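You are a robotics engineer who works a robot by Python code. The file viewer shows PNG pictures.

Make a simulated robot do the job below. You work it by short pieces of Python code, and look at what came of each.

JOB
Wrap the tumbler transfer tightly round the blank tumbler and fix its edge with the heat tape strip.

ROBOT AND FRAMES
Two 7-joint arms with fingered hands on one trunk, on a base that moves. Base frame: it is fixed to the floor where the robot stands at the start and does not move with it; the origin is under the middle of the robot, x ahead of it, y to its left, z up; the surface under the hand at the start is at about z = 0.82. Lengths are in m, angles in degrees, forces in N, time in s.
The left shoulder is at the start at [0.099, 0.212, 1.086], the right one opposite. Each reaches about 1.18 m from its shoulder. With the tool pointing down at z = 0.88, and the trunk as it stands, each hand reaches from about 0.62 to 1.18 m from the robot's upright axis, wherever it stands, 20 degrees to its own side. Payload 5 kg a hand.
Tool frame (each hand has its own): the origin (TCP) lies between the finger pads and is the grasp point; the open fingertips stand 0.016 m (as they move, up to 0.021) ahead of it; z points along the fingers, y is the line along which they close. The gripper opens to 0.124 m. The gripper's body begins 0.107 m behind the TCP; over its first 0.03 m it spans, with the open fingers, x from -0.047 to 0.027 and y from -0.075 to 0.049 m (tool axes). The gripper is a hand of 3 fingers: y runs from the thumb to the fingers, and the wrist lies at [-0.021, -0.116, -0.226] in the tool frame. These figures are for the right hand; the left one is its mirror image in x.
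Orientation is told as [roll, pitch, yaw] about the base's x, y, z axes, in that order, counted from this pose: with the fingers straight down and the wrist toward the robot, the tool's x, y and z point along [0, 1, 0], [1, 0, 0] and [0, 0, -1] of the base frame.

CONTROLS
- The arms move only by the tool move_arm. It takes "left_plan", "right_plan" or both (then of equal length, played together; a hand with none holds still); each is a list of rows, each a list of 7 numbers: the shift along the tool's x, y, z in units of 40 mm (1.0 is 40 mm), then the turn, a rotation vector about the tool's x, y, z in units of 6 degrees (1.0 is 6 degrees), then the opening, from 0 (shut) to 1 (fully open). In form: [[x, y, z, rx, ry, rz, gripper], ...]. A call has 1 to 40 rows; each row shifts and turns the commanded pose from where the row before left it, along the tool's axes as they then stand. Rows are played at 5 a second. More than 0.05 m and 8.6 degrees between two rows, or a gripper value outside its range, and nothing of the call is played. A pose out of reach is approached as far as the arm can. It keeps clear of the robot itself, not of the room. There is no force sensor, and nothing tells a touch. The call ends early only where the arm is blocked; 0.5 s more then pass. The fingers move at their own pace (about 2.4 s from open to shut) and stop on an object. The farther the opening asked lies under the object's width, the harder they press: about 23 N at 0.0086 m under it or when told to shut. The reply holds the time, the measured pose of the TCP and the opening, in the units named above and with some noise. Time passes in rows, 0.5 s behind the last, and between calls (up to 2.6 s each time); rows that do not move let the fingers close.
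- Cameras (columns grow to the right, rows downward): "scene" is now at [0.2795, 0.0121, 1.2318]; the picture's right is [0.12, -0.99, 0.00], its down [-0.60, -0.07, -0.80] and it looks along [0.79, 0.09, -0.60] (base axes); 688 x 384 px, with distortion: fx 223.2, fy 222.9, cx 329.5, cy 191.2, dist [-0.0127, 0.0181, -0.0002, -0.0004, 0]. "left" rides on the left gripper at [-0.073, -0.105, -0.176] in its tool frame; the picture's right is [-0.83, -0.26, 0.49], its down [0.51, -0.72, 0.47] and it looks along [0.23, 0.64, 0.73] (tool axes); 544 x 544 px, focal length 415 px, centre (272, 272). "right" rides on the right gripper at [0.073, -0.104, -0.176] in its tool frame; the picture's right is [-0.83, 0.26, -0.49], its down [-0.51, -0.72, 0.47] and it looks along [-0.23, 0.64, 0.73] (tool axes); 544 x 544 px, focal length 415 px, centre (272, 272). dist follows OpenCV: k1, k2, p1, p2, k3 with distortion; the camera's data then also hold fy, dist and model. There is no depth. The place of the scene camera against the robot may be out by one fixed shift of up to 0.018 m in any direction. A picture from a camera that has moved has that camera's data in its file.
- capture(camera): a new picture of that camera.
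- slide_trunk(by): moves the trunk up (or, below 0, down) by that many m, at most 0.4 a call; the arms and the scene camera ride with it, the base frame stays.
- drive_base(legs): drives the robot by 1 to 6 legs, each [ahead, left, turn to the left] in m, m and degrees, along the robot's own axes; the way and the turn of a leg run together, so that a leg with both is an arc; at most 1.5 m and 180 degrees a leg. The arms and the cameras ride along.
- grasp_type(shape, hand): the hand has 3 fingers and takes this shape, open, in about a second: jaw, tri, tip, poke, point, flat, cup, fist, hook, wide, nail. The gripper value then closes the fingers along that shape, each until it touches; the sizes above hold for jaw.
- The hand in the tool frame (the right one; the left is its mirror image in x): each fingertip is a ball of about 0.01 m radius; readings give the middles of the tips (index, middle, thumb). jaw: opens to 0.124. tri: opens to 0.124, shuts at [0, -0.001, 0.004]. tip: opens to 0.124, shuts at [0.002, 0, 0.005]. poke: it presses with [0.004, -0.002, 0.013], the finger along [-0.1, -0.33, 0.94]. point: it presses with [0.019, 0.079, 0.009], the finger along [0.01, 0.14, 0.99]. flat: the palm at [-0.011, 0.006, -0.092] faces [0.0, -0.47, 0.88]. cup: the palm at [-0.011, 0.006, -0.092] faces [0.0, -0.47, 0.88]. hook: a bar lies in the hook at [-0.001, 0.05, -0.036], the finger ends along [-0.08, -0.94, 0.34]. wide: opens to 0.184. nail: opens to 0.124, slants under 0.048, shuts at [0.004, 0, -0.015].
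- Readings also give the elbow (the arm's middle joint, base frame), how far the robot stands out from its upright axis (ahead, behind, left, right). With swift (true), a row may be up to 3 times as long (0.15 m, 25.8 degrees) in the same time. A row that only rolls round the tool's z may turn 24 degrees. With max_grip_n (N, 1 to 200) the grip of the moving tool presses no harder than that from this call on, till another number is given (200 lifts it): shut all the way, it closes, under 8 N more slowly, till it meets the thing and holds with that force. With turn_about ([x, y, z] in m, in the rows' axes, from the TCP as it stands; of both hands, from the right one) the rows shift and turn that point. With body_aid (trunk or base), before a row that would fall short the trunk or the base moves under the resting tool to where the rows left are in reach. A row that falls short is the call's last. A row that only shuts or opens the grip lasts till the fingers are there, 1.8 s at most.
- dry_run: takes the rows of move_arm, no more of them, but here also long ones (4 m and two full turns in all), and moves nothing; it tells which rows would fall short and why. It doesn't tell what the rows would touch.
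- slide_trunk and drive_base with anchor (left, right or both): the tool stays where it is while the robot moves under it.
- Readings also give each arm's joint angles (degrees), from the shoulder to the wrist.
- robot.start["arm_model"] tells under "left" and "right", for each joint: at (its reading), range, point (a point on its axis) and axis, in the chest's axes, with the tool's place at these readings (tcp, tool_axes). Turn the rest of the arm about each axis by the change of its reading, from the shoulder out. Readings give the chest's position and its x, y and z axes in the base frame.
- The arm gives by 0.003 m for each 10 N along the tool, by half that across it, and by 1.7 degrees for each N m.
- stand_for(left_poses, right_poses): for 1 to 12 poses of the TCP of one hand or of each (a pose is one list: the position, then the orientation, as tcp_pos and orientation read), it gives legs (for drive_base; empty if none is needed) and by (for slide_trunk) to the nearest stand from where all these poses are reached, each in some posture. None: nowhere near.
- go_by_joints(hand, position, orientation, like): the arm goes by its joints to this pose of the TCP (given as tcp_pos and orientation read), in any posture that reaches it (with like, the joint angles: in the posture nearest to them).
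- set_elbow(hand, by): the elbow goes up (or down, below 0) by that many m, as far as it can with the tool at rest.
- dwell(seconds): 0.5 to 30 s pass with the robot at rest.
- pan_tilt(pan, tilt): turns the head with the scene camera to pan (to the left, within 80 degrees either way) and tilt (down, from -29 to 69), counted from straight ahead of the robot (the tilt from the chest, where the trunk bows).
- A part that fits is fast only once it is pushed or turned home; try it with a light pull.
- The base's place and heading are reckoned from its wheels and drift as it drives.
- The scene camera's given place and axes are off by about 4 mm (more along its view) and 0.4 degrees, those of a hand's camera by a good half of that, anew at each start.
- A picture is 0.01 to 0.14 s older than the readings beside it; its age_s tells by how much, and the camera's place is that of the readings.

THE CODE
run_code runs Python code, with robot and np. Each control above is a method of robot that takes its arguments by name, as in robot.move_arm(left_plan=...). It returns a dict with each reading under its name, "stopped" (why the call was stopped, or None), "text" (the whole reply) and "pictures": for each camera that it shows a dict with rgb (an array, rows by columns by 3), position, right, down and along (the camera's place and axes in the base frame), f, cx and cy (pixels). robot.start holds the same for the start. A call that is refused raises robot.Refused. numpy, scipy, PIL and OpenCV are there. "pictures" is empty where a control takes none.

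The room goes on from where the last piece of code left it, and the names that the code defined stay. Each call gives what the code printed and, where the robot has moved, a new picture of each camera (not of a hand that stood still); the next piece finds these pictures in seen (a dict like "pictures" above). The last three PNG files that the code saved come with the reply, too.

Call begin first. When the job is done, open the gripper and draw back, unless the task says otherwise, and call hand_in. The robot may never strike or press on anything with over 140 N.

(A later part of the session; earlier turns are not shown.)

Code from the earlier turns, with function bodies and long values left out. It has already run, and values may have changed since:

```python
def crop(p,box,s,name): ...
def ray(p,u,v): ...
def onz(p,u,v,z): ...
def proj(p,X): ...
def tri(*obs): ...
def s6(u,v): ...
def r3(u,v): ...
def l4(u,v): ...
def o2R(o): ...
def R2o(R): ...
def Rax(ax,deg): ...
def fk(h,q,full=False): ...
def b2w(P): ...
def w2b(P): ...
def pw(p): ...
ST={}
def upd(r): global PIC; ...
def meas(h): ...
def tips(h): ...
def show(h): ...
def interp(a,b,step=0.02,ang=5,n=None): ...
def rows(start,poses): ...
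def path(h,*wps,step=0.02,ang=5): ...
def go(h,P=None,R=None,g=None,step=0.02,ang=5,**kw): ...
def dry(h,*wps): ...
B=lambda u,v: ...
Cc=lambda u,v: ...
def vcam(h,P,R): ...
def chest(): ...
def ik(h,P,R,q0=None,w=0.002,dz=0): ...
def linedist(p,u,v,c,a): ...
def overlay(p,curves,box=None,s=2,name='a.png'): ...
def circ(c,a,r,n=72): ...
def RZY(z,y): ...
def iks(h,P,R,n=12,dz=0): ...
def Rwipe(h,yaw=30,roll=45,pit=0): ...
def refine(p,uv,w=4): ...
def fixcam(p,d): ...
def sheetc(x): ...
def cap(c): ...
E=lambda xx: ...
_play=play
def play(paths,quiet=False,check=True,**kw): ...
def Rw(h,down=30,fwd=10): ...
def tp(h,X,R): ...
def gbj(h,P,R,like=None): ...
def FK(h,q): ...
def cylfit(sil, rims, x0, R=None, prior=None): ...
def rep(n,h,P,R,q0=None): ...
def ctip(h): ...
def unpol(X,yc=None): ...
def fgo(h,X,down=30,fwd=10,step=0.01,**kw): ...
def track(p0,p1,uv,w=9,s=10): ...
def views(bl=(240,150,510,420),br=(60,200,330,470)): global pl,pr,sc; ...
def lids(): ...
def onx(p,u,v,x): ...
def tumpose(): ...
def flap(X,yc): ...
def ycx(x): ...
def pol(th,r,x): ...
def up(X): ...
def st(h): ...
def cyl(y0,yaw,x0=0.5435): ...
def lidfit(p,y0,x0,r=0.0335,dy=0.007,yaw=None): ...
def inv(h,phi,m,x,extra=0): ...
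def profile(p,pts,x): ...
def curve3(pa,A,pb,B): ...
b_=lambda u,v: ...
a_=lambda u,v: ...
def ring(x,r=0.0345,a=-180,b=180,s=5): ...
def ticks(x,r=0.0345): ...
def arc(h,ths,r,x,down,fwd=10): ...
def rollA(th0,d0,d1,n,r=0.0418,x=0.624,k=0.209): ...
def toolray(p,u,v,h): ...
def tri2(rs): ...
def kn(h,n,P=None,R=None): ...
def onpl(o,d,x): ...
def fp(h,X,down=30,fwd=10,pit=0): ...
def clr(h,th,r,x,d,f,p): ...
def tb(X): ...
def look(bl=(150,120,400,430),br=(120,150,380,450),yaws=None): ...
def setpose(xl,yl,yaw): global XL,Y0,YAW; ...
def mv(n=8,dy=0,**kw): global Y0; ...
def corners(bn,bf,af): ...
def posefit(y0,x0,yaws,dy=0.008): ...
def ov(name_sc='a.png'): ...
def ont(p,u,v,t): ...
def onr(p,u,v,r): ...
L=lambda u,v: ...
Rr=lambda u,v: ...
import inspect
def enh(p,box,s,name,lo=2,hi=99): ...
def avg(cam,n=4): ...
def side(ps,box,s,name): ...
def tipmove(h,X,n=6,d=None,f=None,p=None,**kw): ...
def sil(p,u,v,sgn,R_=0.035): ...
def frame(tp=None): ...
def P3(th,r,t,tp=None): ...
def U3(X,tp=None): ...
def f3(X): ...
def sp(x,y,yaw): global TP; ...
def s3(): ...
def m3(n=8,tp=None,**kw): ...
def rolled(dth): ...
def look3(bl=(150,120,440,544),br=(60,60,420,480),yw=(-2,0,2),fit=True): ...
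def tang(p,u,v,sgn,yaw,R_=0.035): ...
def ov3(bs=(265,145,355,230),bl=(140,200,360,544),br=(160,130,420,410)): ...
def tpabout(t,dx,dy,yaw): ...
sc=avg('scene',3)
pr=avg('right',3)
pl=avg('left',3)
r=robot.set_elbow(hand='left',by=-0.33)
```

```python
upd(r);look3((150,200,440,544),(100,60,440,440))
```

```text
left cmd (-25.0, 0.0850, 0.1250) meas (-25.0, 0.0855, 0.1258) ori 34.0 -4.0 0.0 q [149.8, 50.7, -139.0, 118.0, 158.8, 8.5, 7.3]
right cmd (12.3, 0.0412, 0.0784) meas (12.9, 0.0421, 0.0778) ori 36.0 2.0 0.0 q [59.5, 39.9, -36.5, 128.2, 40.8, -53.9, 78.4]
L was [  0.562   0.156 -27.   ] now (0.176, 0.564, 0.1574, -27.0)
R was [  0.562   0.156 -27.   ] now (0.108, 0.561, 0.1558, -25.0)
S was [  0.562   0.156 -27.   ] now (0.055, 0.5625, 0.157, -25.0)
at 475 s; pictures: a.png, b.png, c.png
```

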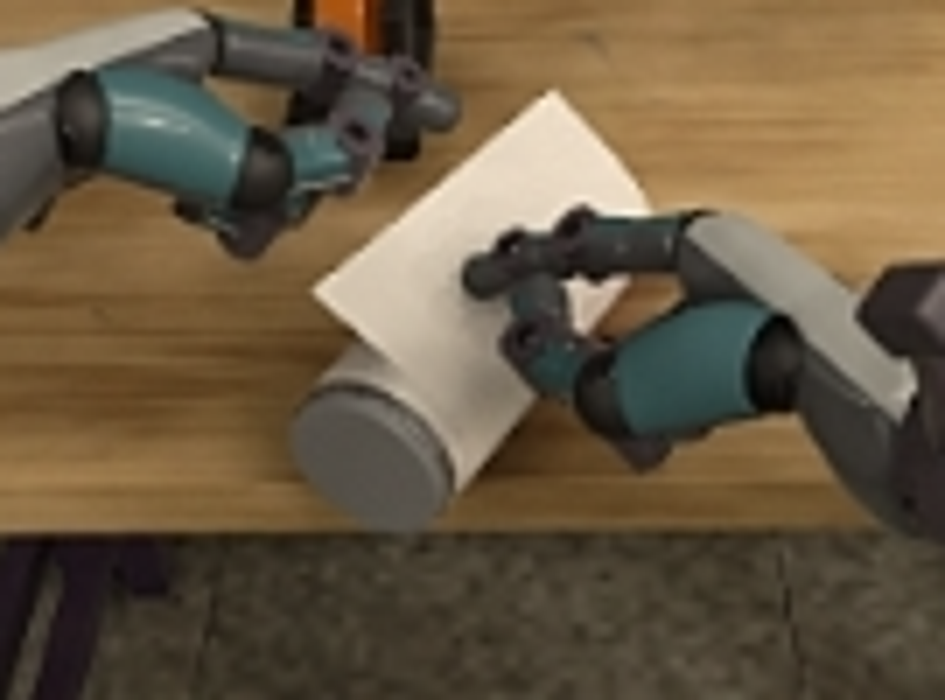

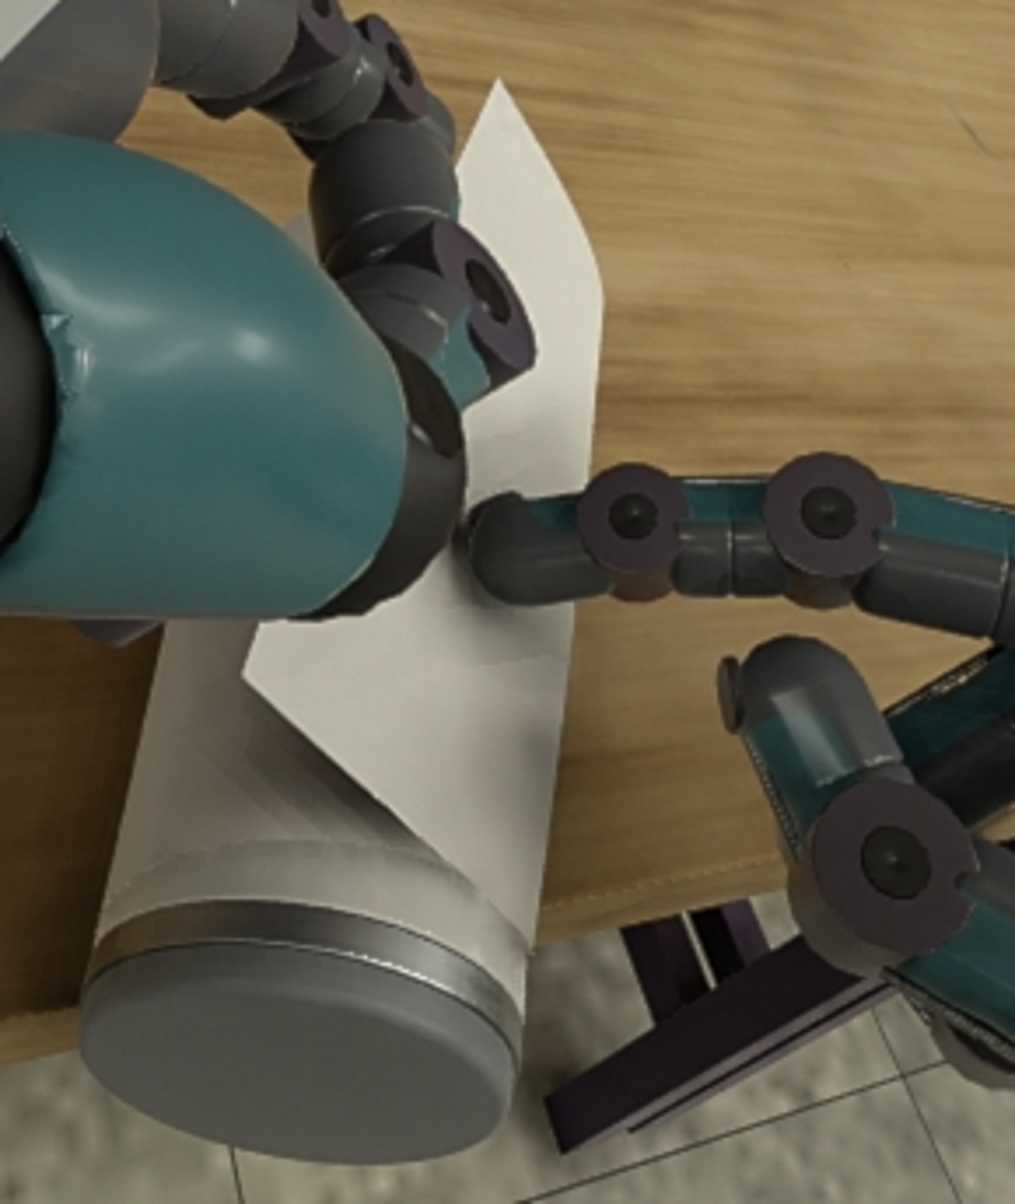

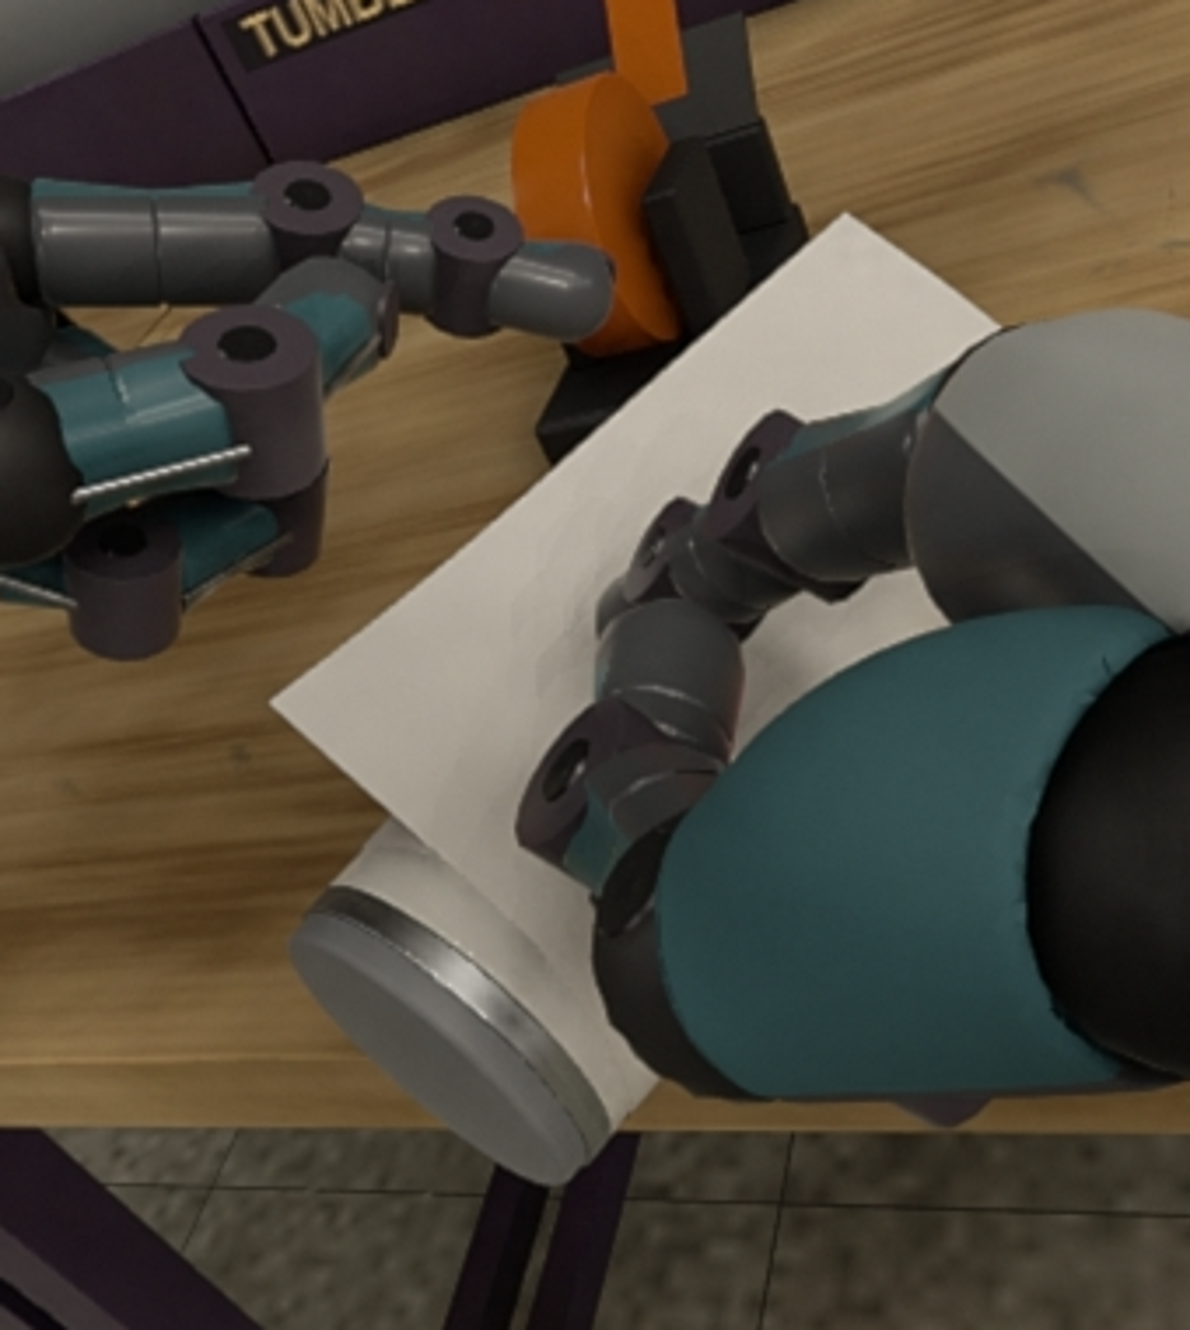

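```python
sp(0.5625,0.1567,-26.5)
L=lambda u,v:(pl,150+u/3.5,200+v/3.5);Rr=lambda u,v:(pr,100+u/3.5,60+v/3.5);S_=lambda u,v:(sc,250+u/7,140+v/7)
Bn=tri(L(243,678),Rr(270,703),S_(311,291));Bf=tri(L(499,78),Rr(847,212),S_(553,89))
print(tb(Bn[0]),Bn[1]);print(tb(Bf[0]),Bf[1])
for u,v in [(130,880),(200,850),(300,840),(400,850),(470,885),(525,940)]: print((u,v),tb(onr(*L(u,v),0.035)))
print('Bnear edge',[f3(onz(*L(u,v),z)) for u,v,z in [(400,820,0.897),(440,855,0.892)]])
pl=avg('left',4);enh(pl,(160,400,320,520),7,'b.png',30,99.5)
```

```text
th -32.0 r 0.0651 t 0.0275 | flat(B) -65.7 flat(A) 1.8 [0.0011, 0.0009, 0.0008]
th -11.0 r 0.0606 t 0.1869 | flat(B) -38.5 flat(A) 16.4 [0.002, 0.0018, 0.0005]
(130, 880) th -75.2 r 0.0350 t 0.0186 | flat(B) -75.3 flat(A) -75.1
(200, 850) th -50.7 r 0.0350 t 0.0200 | flat(B) -50.8 flat(A) -50.6
(300, 840) th -25.1 r 0.0350 t 0.0214 | flat(B) -25.2 flat(A) -25.0
(400, 850) th -0.5 r 0.0350 t 0.0231 | flat(B) -0.6 flat(A) -0.4
(470, 885) th 20.7 r 0.0350 t 0.0226 | flat(B) 20.6 flat(A) 20.8
(525, 940) th 50.5 r 0.0350 t 0.0225 | flat(B) 50.4 flat(A) 50.6
Bnear edge ['(-4.8, 0.0423, 0.0236)', '(8.0, 0.0376, 0.0232)']
at 475 s; pictures: b.png
```

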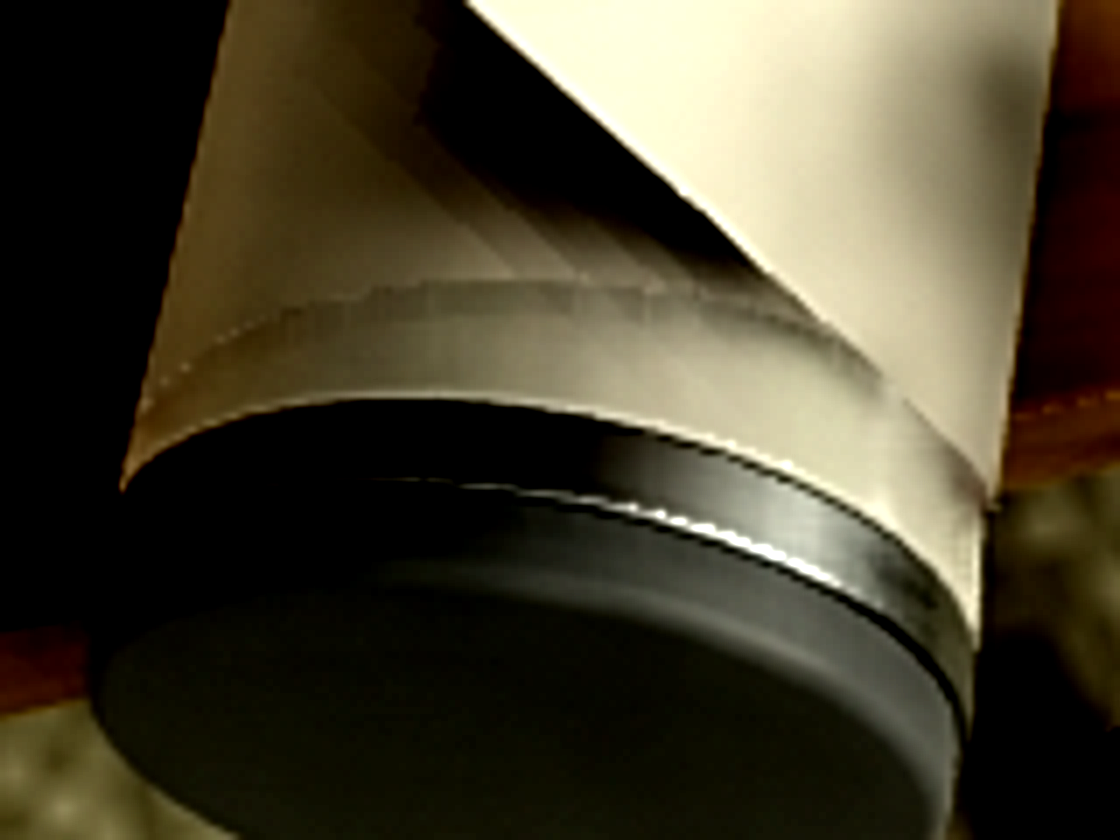

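```python
clr('left',-8,0.042,0.595,30,0,-4)
m3(7,left=(-10,0.080,0.036,30,0,-4))
m3(5,left=(-6,0.050,0.036))
m3(4,left=(-5,0.0405,0.036))
look3((150,100,440,444),(100,60,440,440))
```

```text
left (-8, 0.595, 30, 0, -4) ['PIP th -50.7 r 0.0422 t -0.0274 z0.882', 'thumb th -10.3 r 0.0590 t -0.0148 z0.913']
left cmd (-5.0, 0.0405, 0.0360) meas (-8.7, 0.0414, 0.0382) ori 30.0 0.0 -4.0 q [139.0, 60.6, -137.1, 130.3, 145.8, 24.0, 4.6]
right cmd (14.4, 0.0415, 0.0782) meas (16.6, 0.0426, 0.0760) ori 36.0 2.0 0.0 q [59.5, 39.8, -36.5, 128.2, 40.8, -54.1, 78.6]
L was [  0.5625   0.1567 -26.5   ] now (0.078, 0.5595, 0.1637, -28.5)
R was [  0.5625   0.1567 -26.5   ] now (0.102, 0.5625, 0.1573, -24.5)
S was [  0.5625   0.1567 -26.5   ] now (0.058, 0.5625, 0.1545, -24.5)
at 479 s; pictures: scene, left, a.png, b.png, c.png
```

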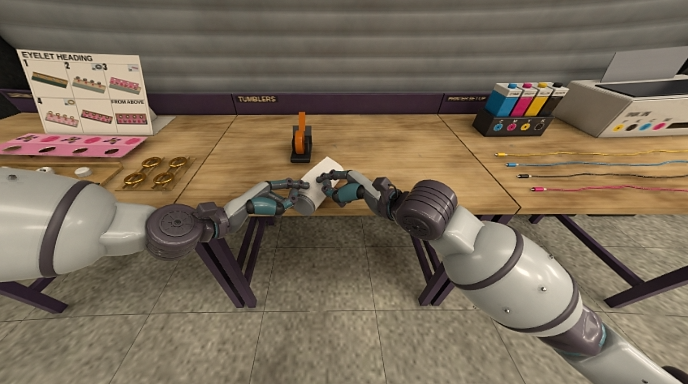

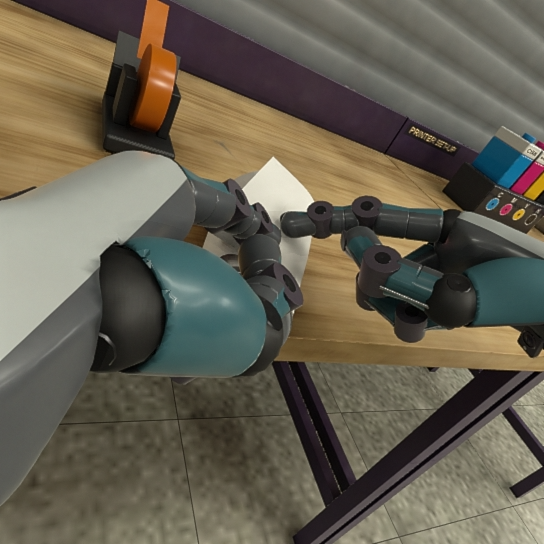

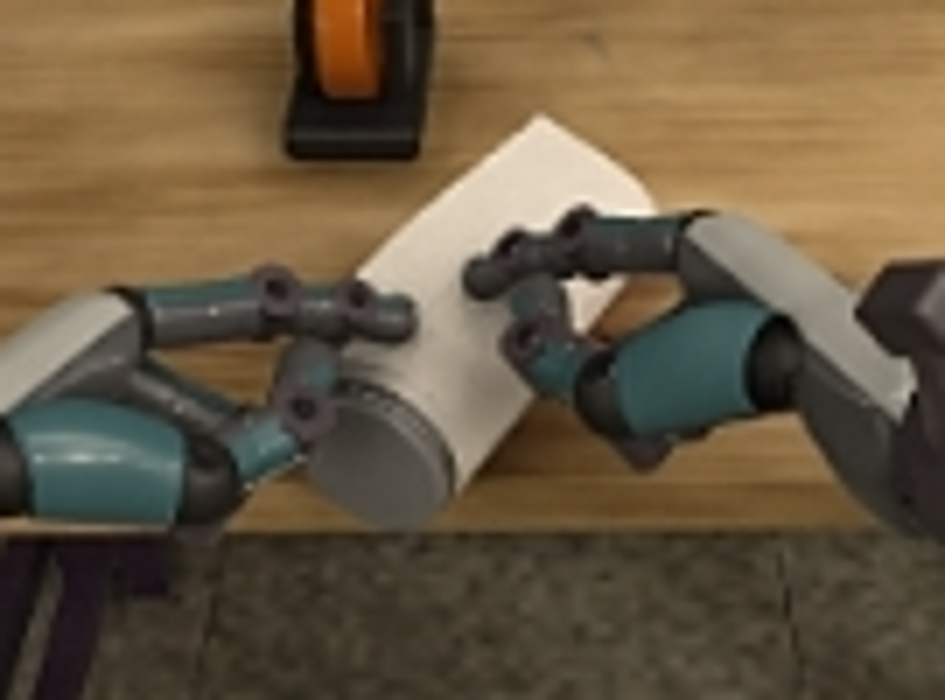

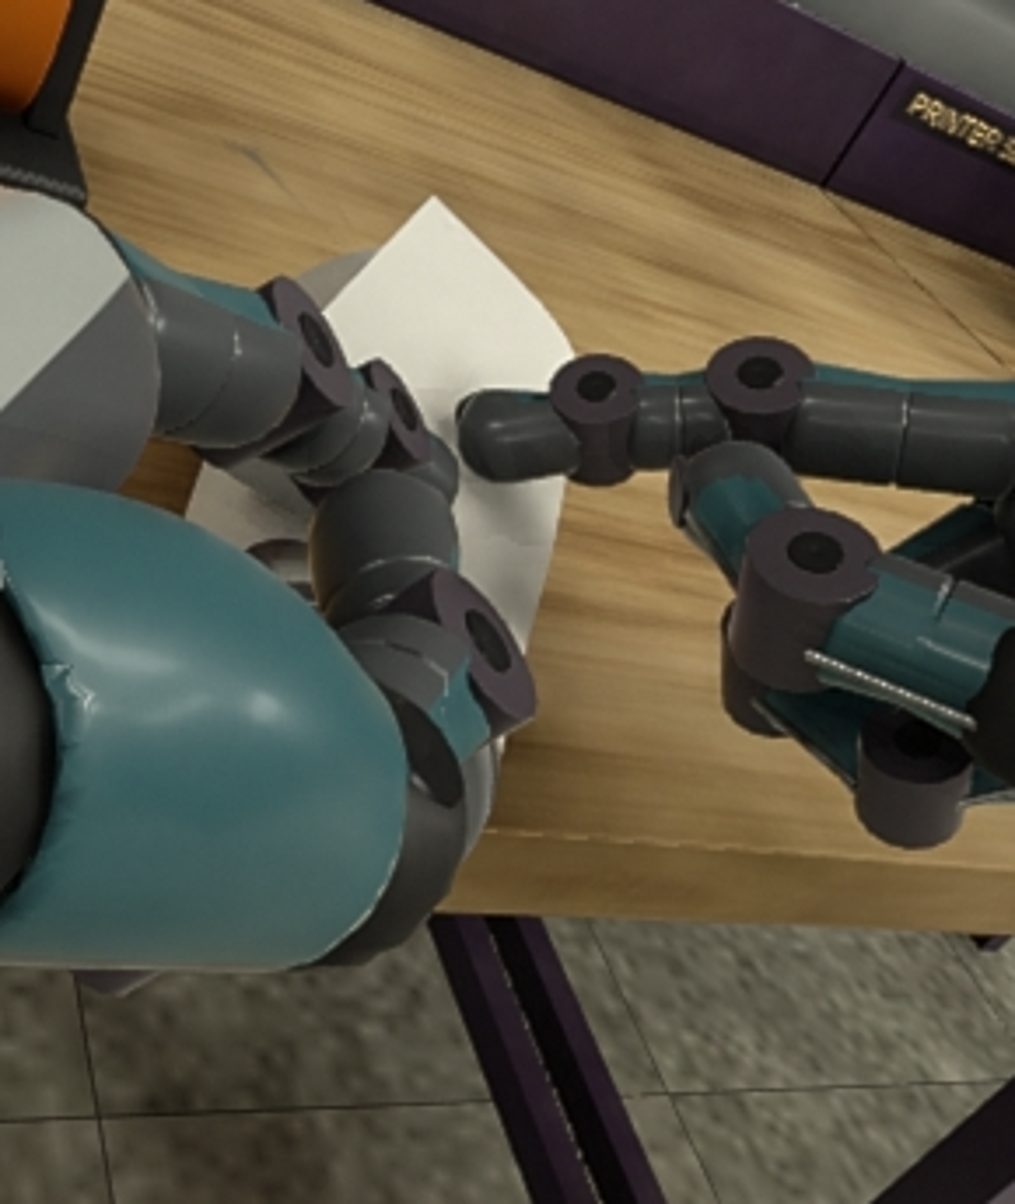

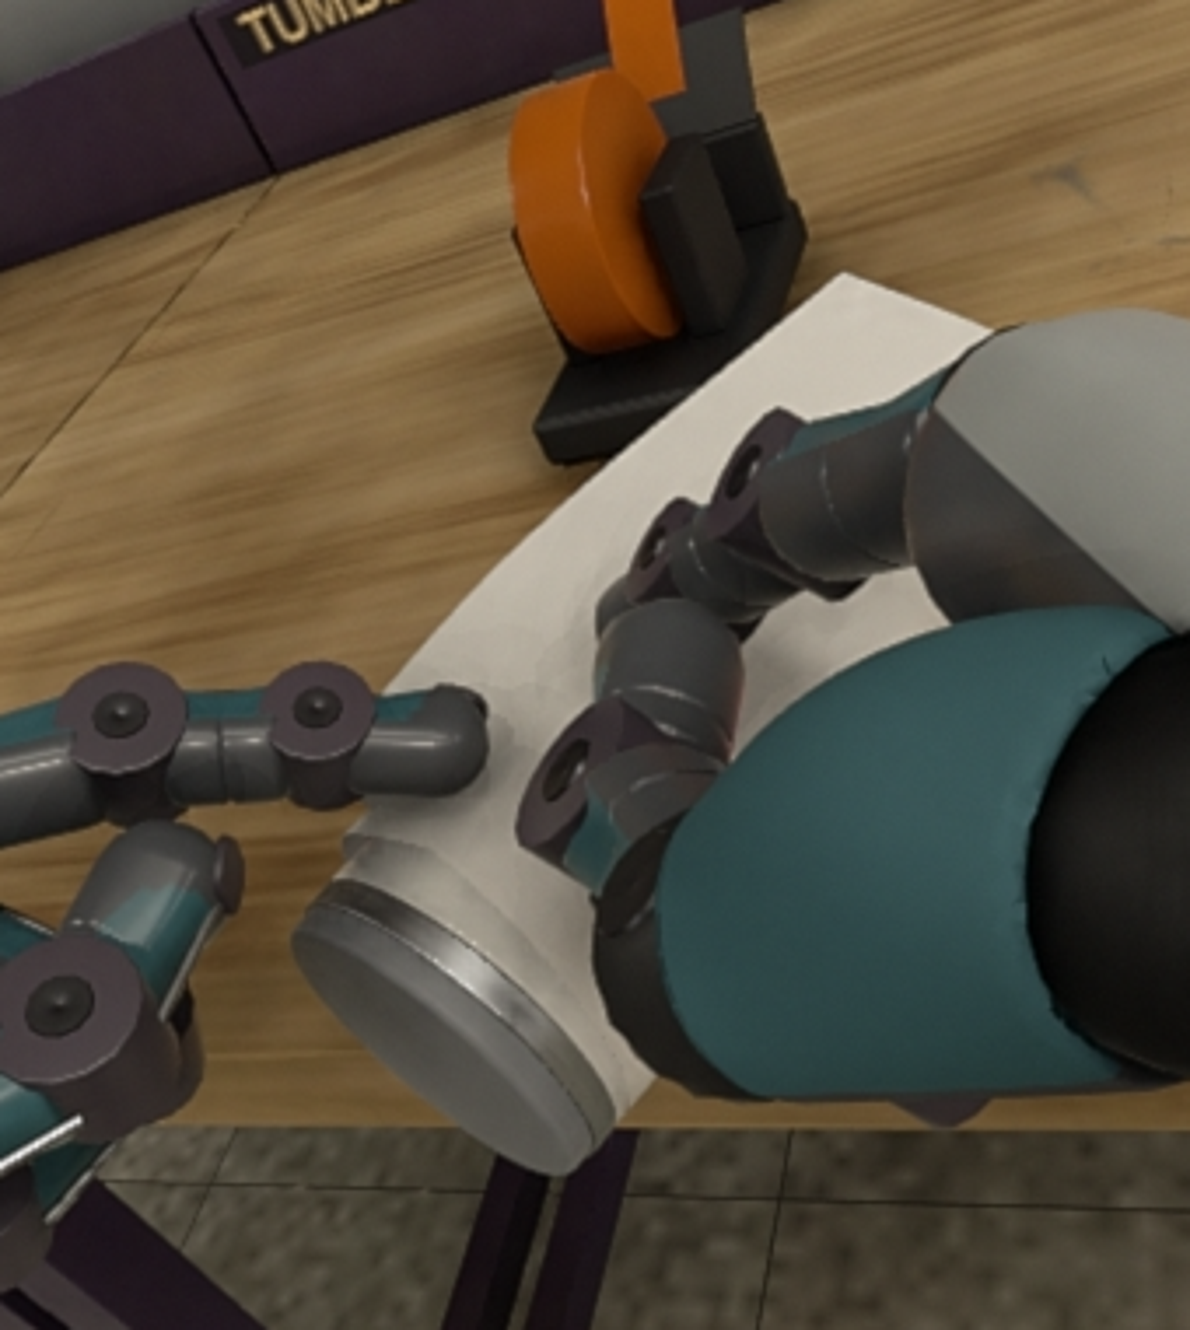

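```python
sp(0.563,0.157,-26)
u=U3(ctip('left'));print(u)
m3(1,left=(u[0],0.040,u[2]))
m3(2,left=(u[0],0.040,u[2]-0.001),right=(15,0.054,0.080))
m3(7,left=(u[0],0.040,u[2]-0.010),right=(15,0.060,0.115))
look3((150,100,440,444),(100,60,440,500))
```

```text
[-3.8663  0.0404  0.0357]
left cmd (-3.9, 0.0400, 0.0257) meas (-5.0, 0.0426, 0.0273) ori 30.0 0.0 -4.0 q [139.0, 61.5, -137.6, 131.4, 145.4, 24.5, 4.0]
right cmd (15.0, 0.0600, 0.1150) meas (16.1, 0.0617, 0.1152) ori 36.0 2.0 0.0 q [63.0, 41.0, -35.2, 124.5, 46.9, -53.6, 75.4]
L was [  0.563   0.157 -26.   ] now (0.056, 0.561, 0.1632, -24.0)
R was [  0.563   0.157 -26.   ] now (0.091, 0.558, 0.1504, -28.0)
S was [  0.563   0.157 -26.   ] now (0.057, 0.5625, 0.1508, -26.0)
at 483 s; pictures: scene, right, left, a.png, b.png, c.png
```

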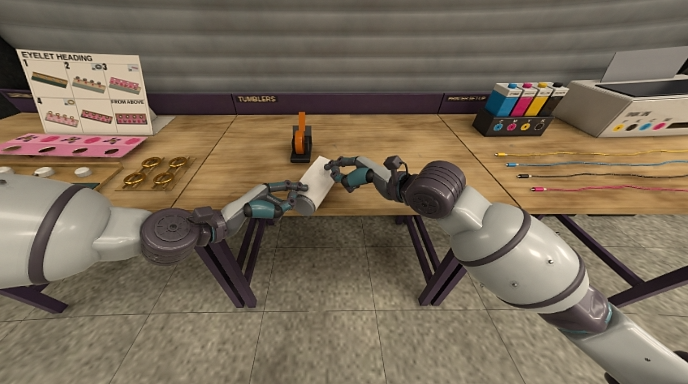

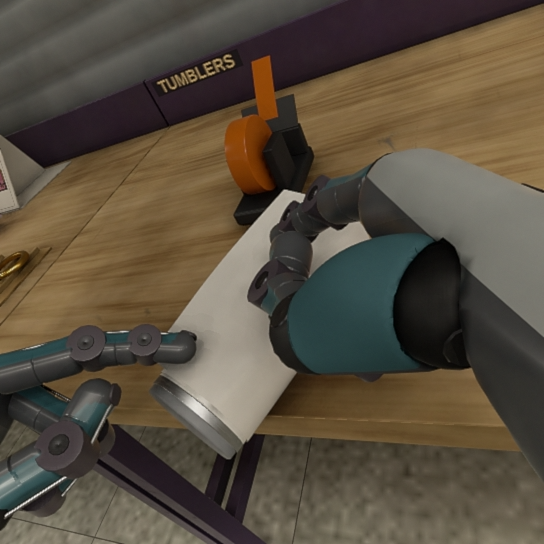

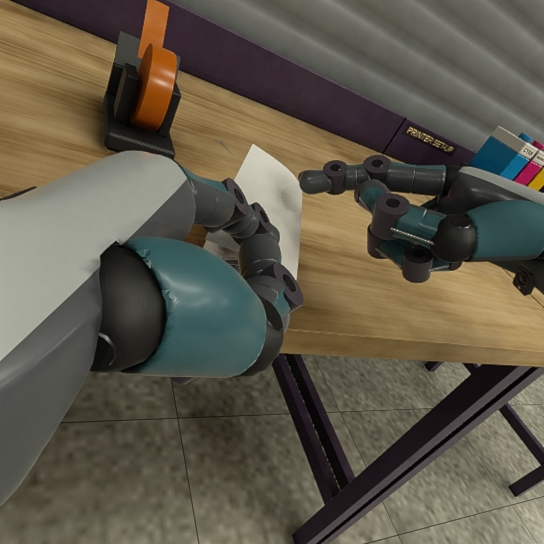

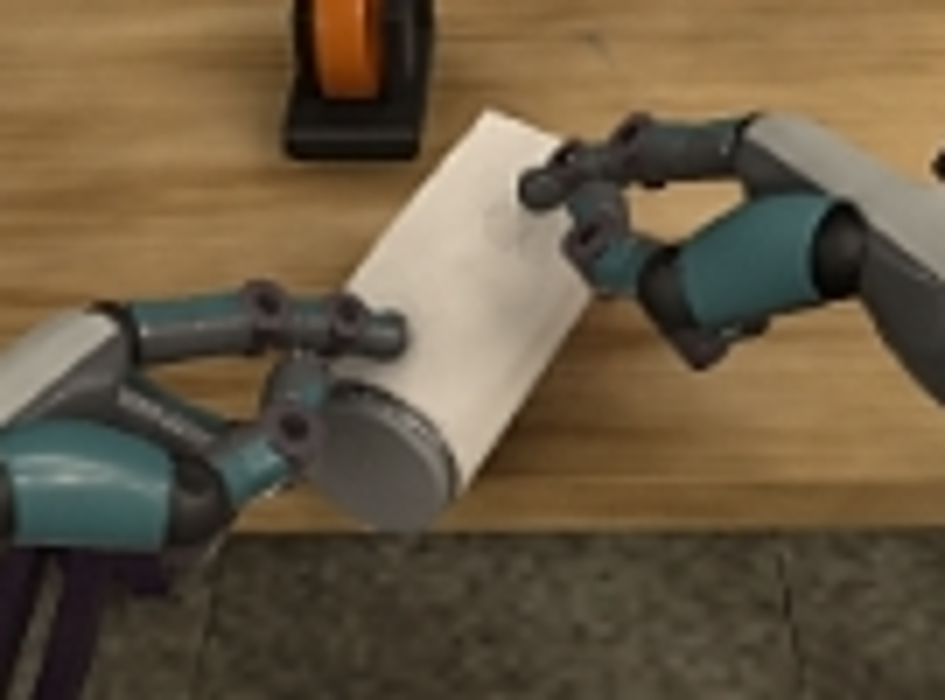

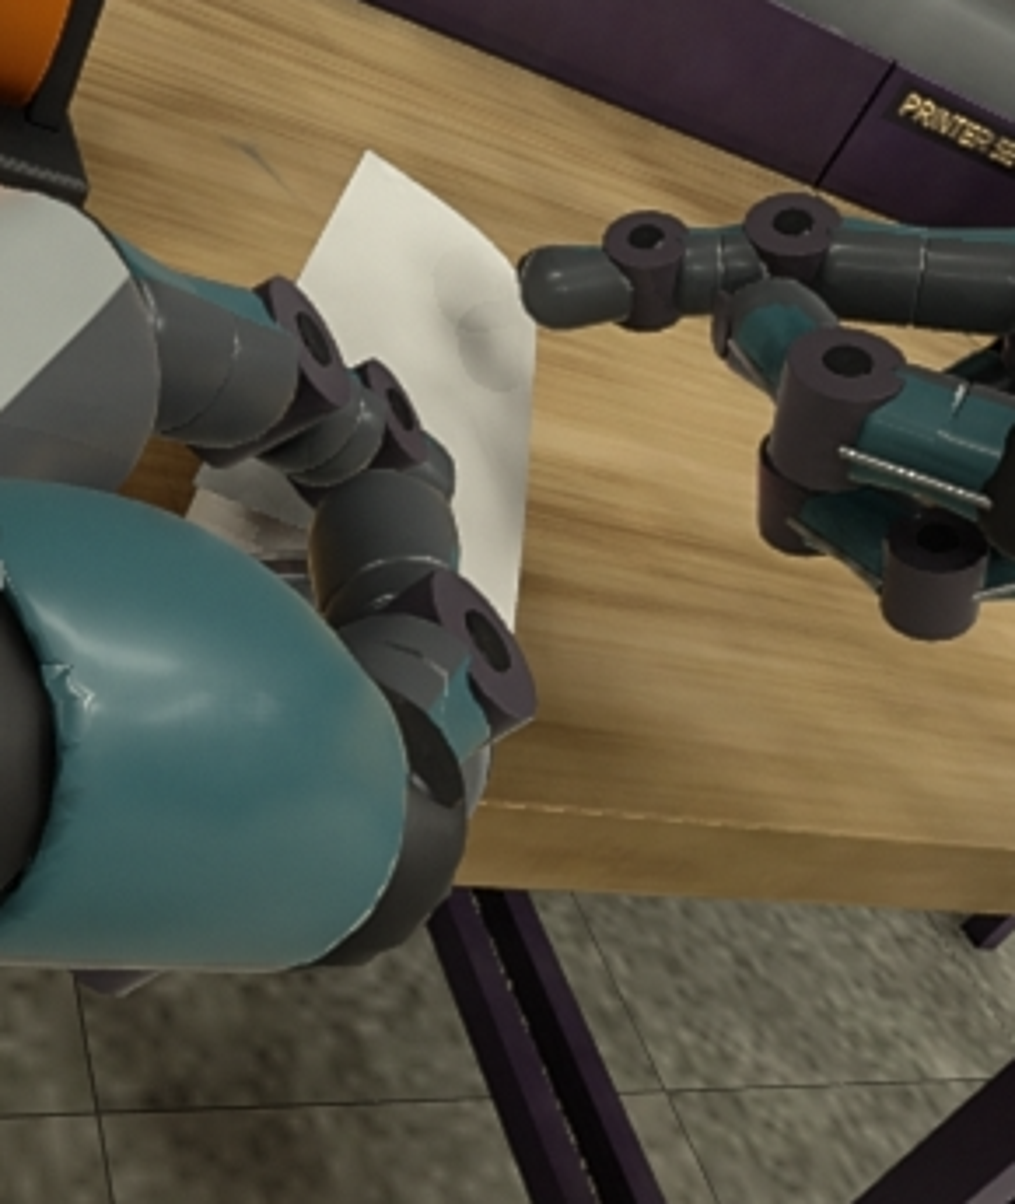

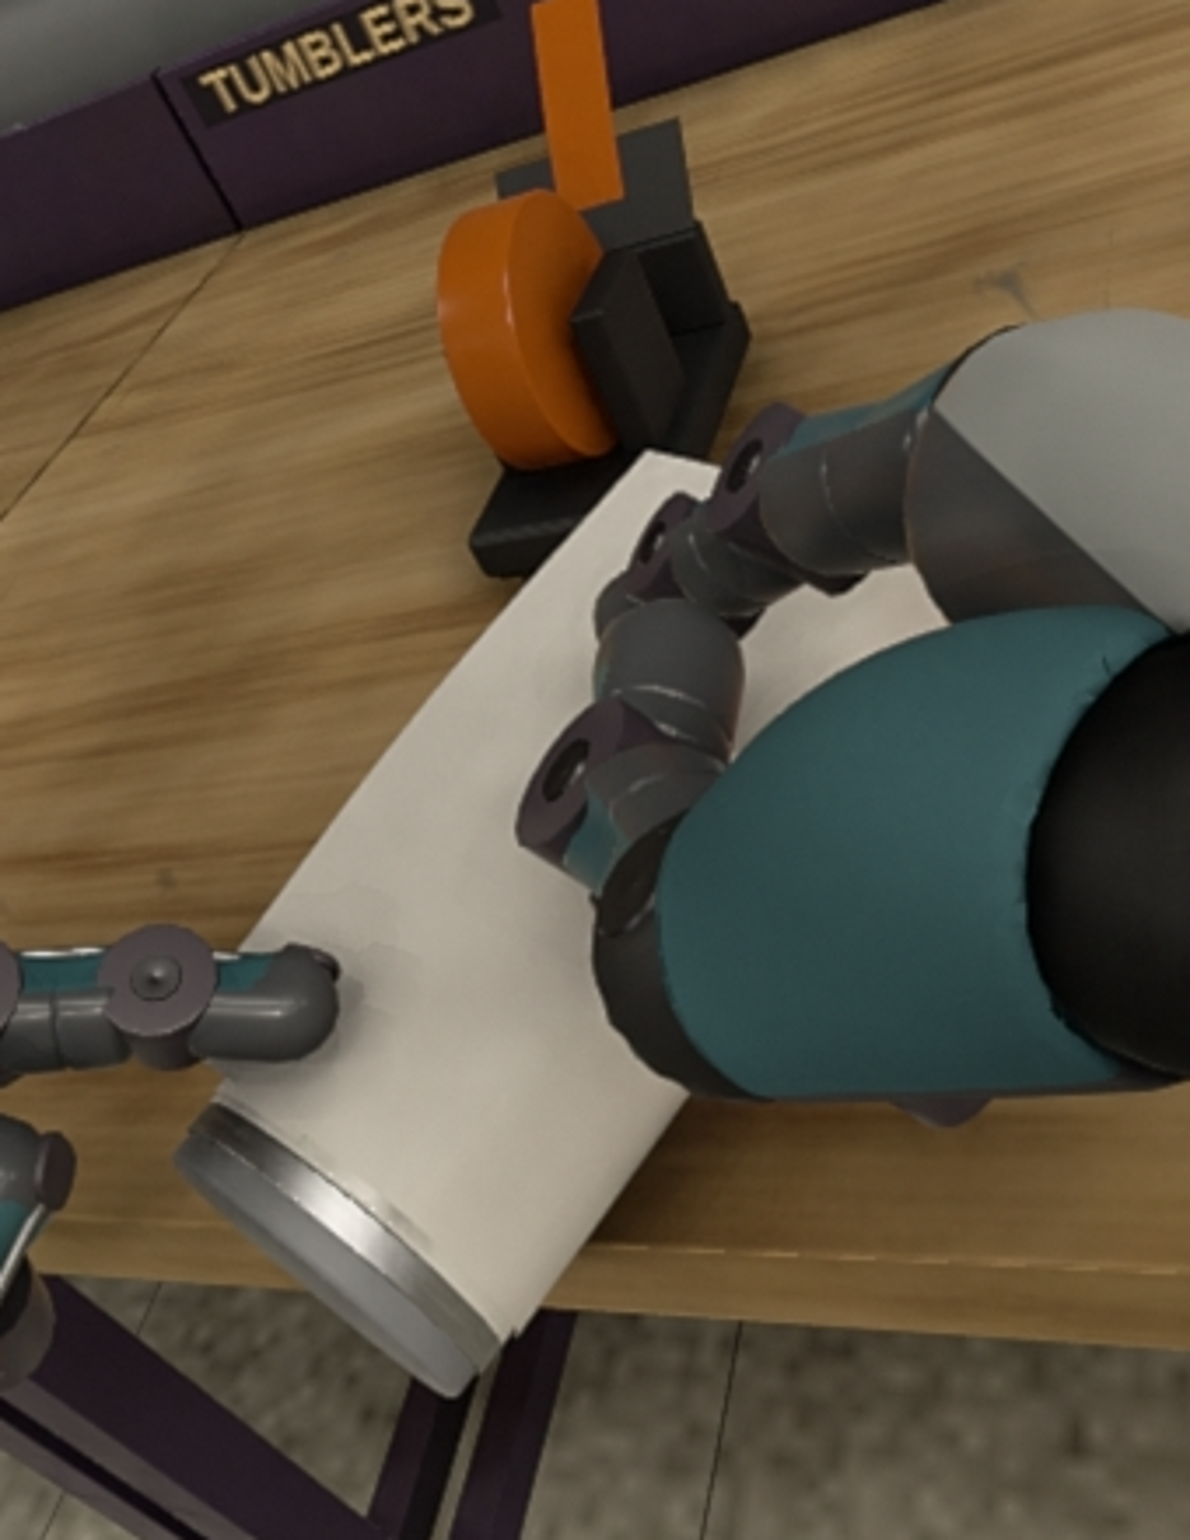

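```python
L=lambda u,v:(pl,150+u/3.5,100+v/3.5);Rr=lambda u,v:(pr,100+u/3.5,60+v/3.5)
Bf=tri(L(367,148),Rr(647,450),S_(488,109));print(tb(Bf[0]),Bf[1])
def gap(p,u,v):
    c,a,s=frame();o,d=ray(p,u,v);n=np.cross(d,a);n/=np.linalg.norm(n);A=np.stack([d,-a],1);ss=np.linalg.lstsq(A,c-o,rcond=None)[0];X=o+ss[0]*d;return f3(X)
print('L right',[gap(*L(u,v)) for u,v in [(535,340),(527,480),(516,620)]])
print('R right',[gap(*Rr(u,v)) for u,v in [(688,1100),(600,1215),(522,1328),(500,1345)]])
print('S right',[gap(*S_(u,v)) for u,v in [(590,295),(530,385),(462,485)]])
print('near edge',[f3(onr(*Rr(u,v),0.035)) for u,v in [(240,1100),(380,1200),(430,1245),(515,1332)]])
ov3((265,140,355,230),(150,120,380,400),(120,160,400,480))
```

```text
th -35.1 r 0.0606 t 0.1738 | flat(B) -62.5 flat(A) -7.6 [0.0031, 0.0032, 0.0005]
L right ['(66.8, 0.0355, 0.2093)', '(66.3, 0.0368, 0.1171)', '(66.2, 0.0370, 0.0531)']
R right ['(126.2, 0.0373, 0.0670)', '(126.3, 0.0369, 0.0395)', '(126.1, 0.0377, 0.0155)', '(126.4, 0.0363, 0.0109)']
S right ['(115.7, 0.0310, 0.1456)', '(115.5, 0.0325, 0.0823)', '(115.4, 0.0335, 0.0202)']
near edge ['(-3.8, 0.0350, 0.0118)', '(48.6, 0.0350, 0.0134)', '(67.1, 0.0350, 0.0135)', '(126.2, 0.0371, 0.0142)']
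at 483 s; pictures: a.png, b.png, c.png
```

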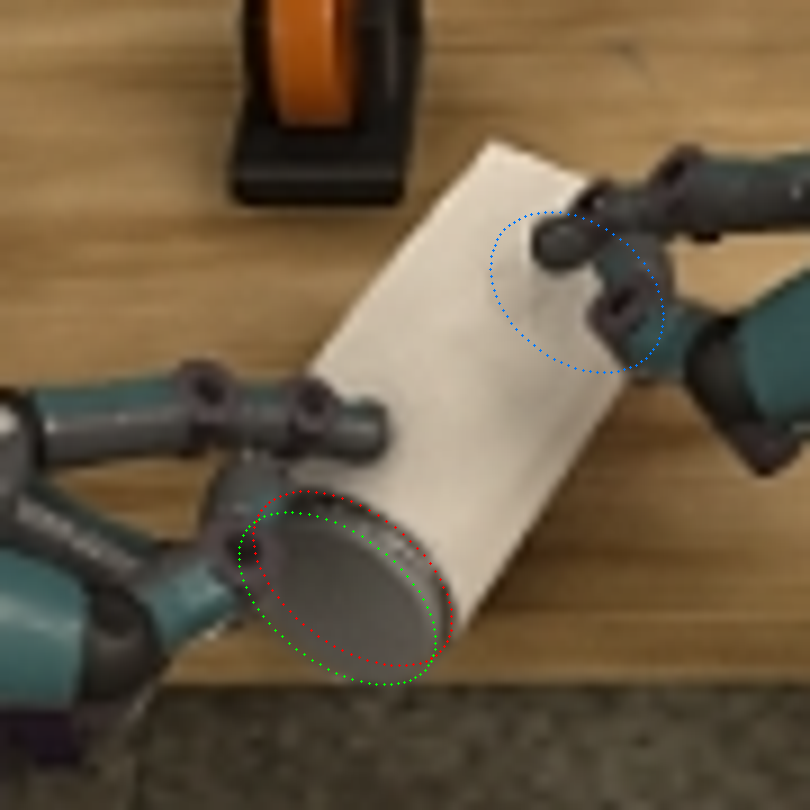

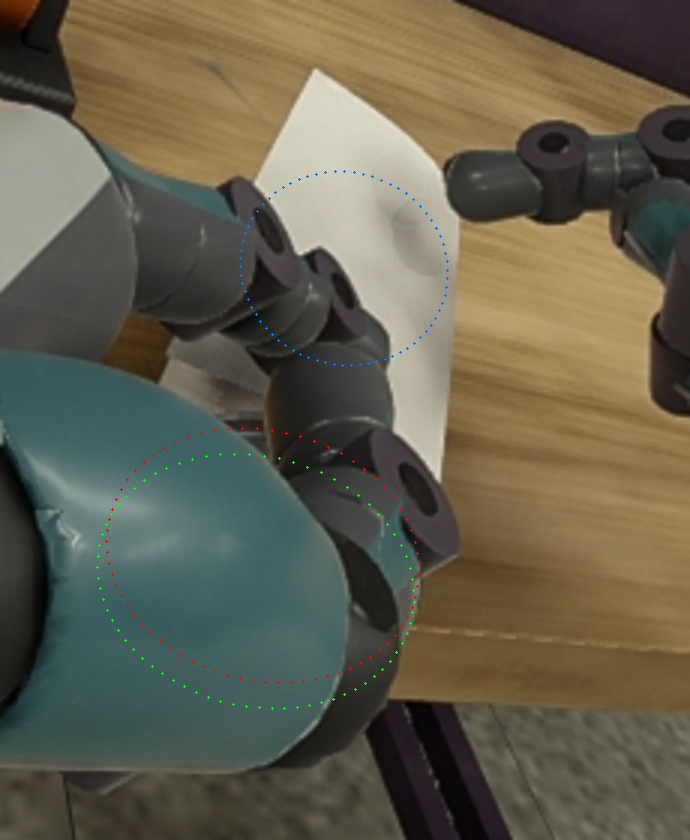

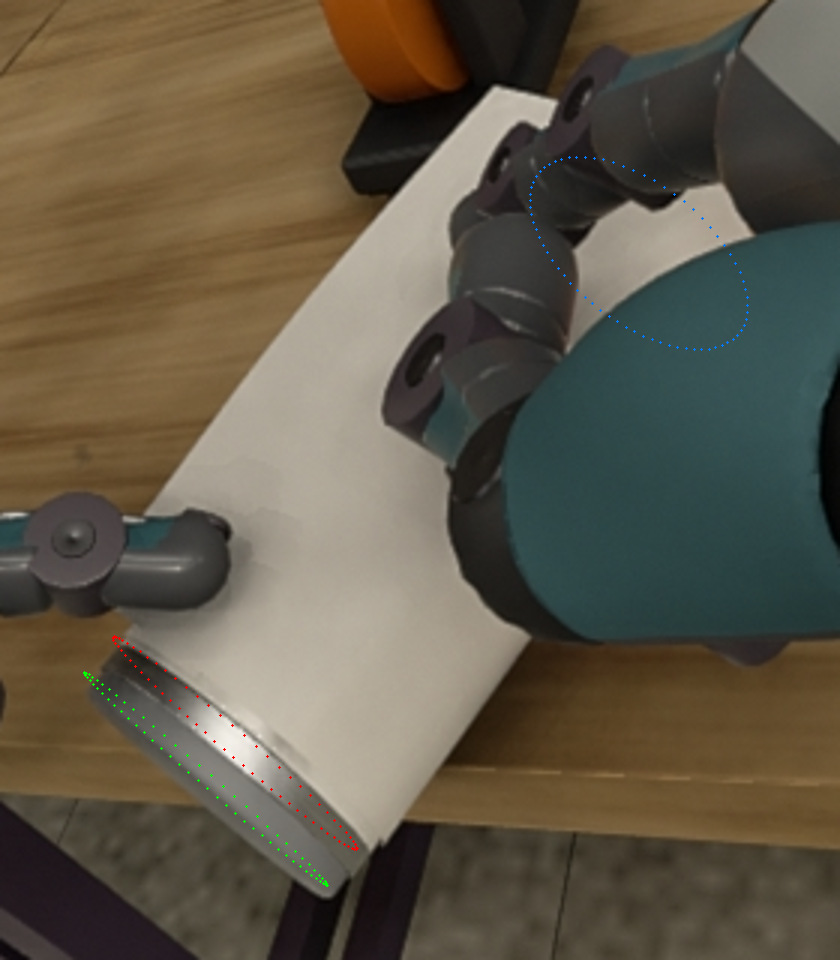

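```python
u=U3(ctip('left'))
m3(5,left=(u[0],0.040,u[2]-0.0025),right=(-6,0.066,0.115,42,14,0))
m3(5,right=(-9,0.048,0.115))
m3(4,right=(-9,0.0405,0.115))
look3((150,100,440,444),(100,100,440,520))
```

```text
left cmd (-3.9, 0.0400, 0.0232) meas (-6.4, 0.0420, 0.0257) ori 30.0 0.0 -4.0 q [139.4, 62.0, -137.8, 131.8, 145.4, 24.3, 3.7]
right cmd (-9.0, 0.0405, 0.1150) meas (-9.0, 0.0430, 0.1148) ori 42.0 14.0 0.0 q [60.1, 33.5, -38.8, 126.9, 20.6, -59.8, 82.5]
L was [  0.563   0.157 -26.   ] now (0.058, 0.5685, 0.1516, -24.0)
R was [  0.563   0.157 -26.   ] now (0.131, 0.56, 0.1508, -24.0)
S was [  0.563   0.157 -26.   ] now (0.06, 0.5625, 0.1548, -24.0)
at 487 s; pictures: scene, right, a.png, b.png, c.png
```

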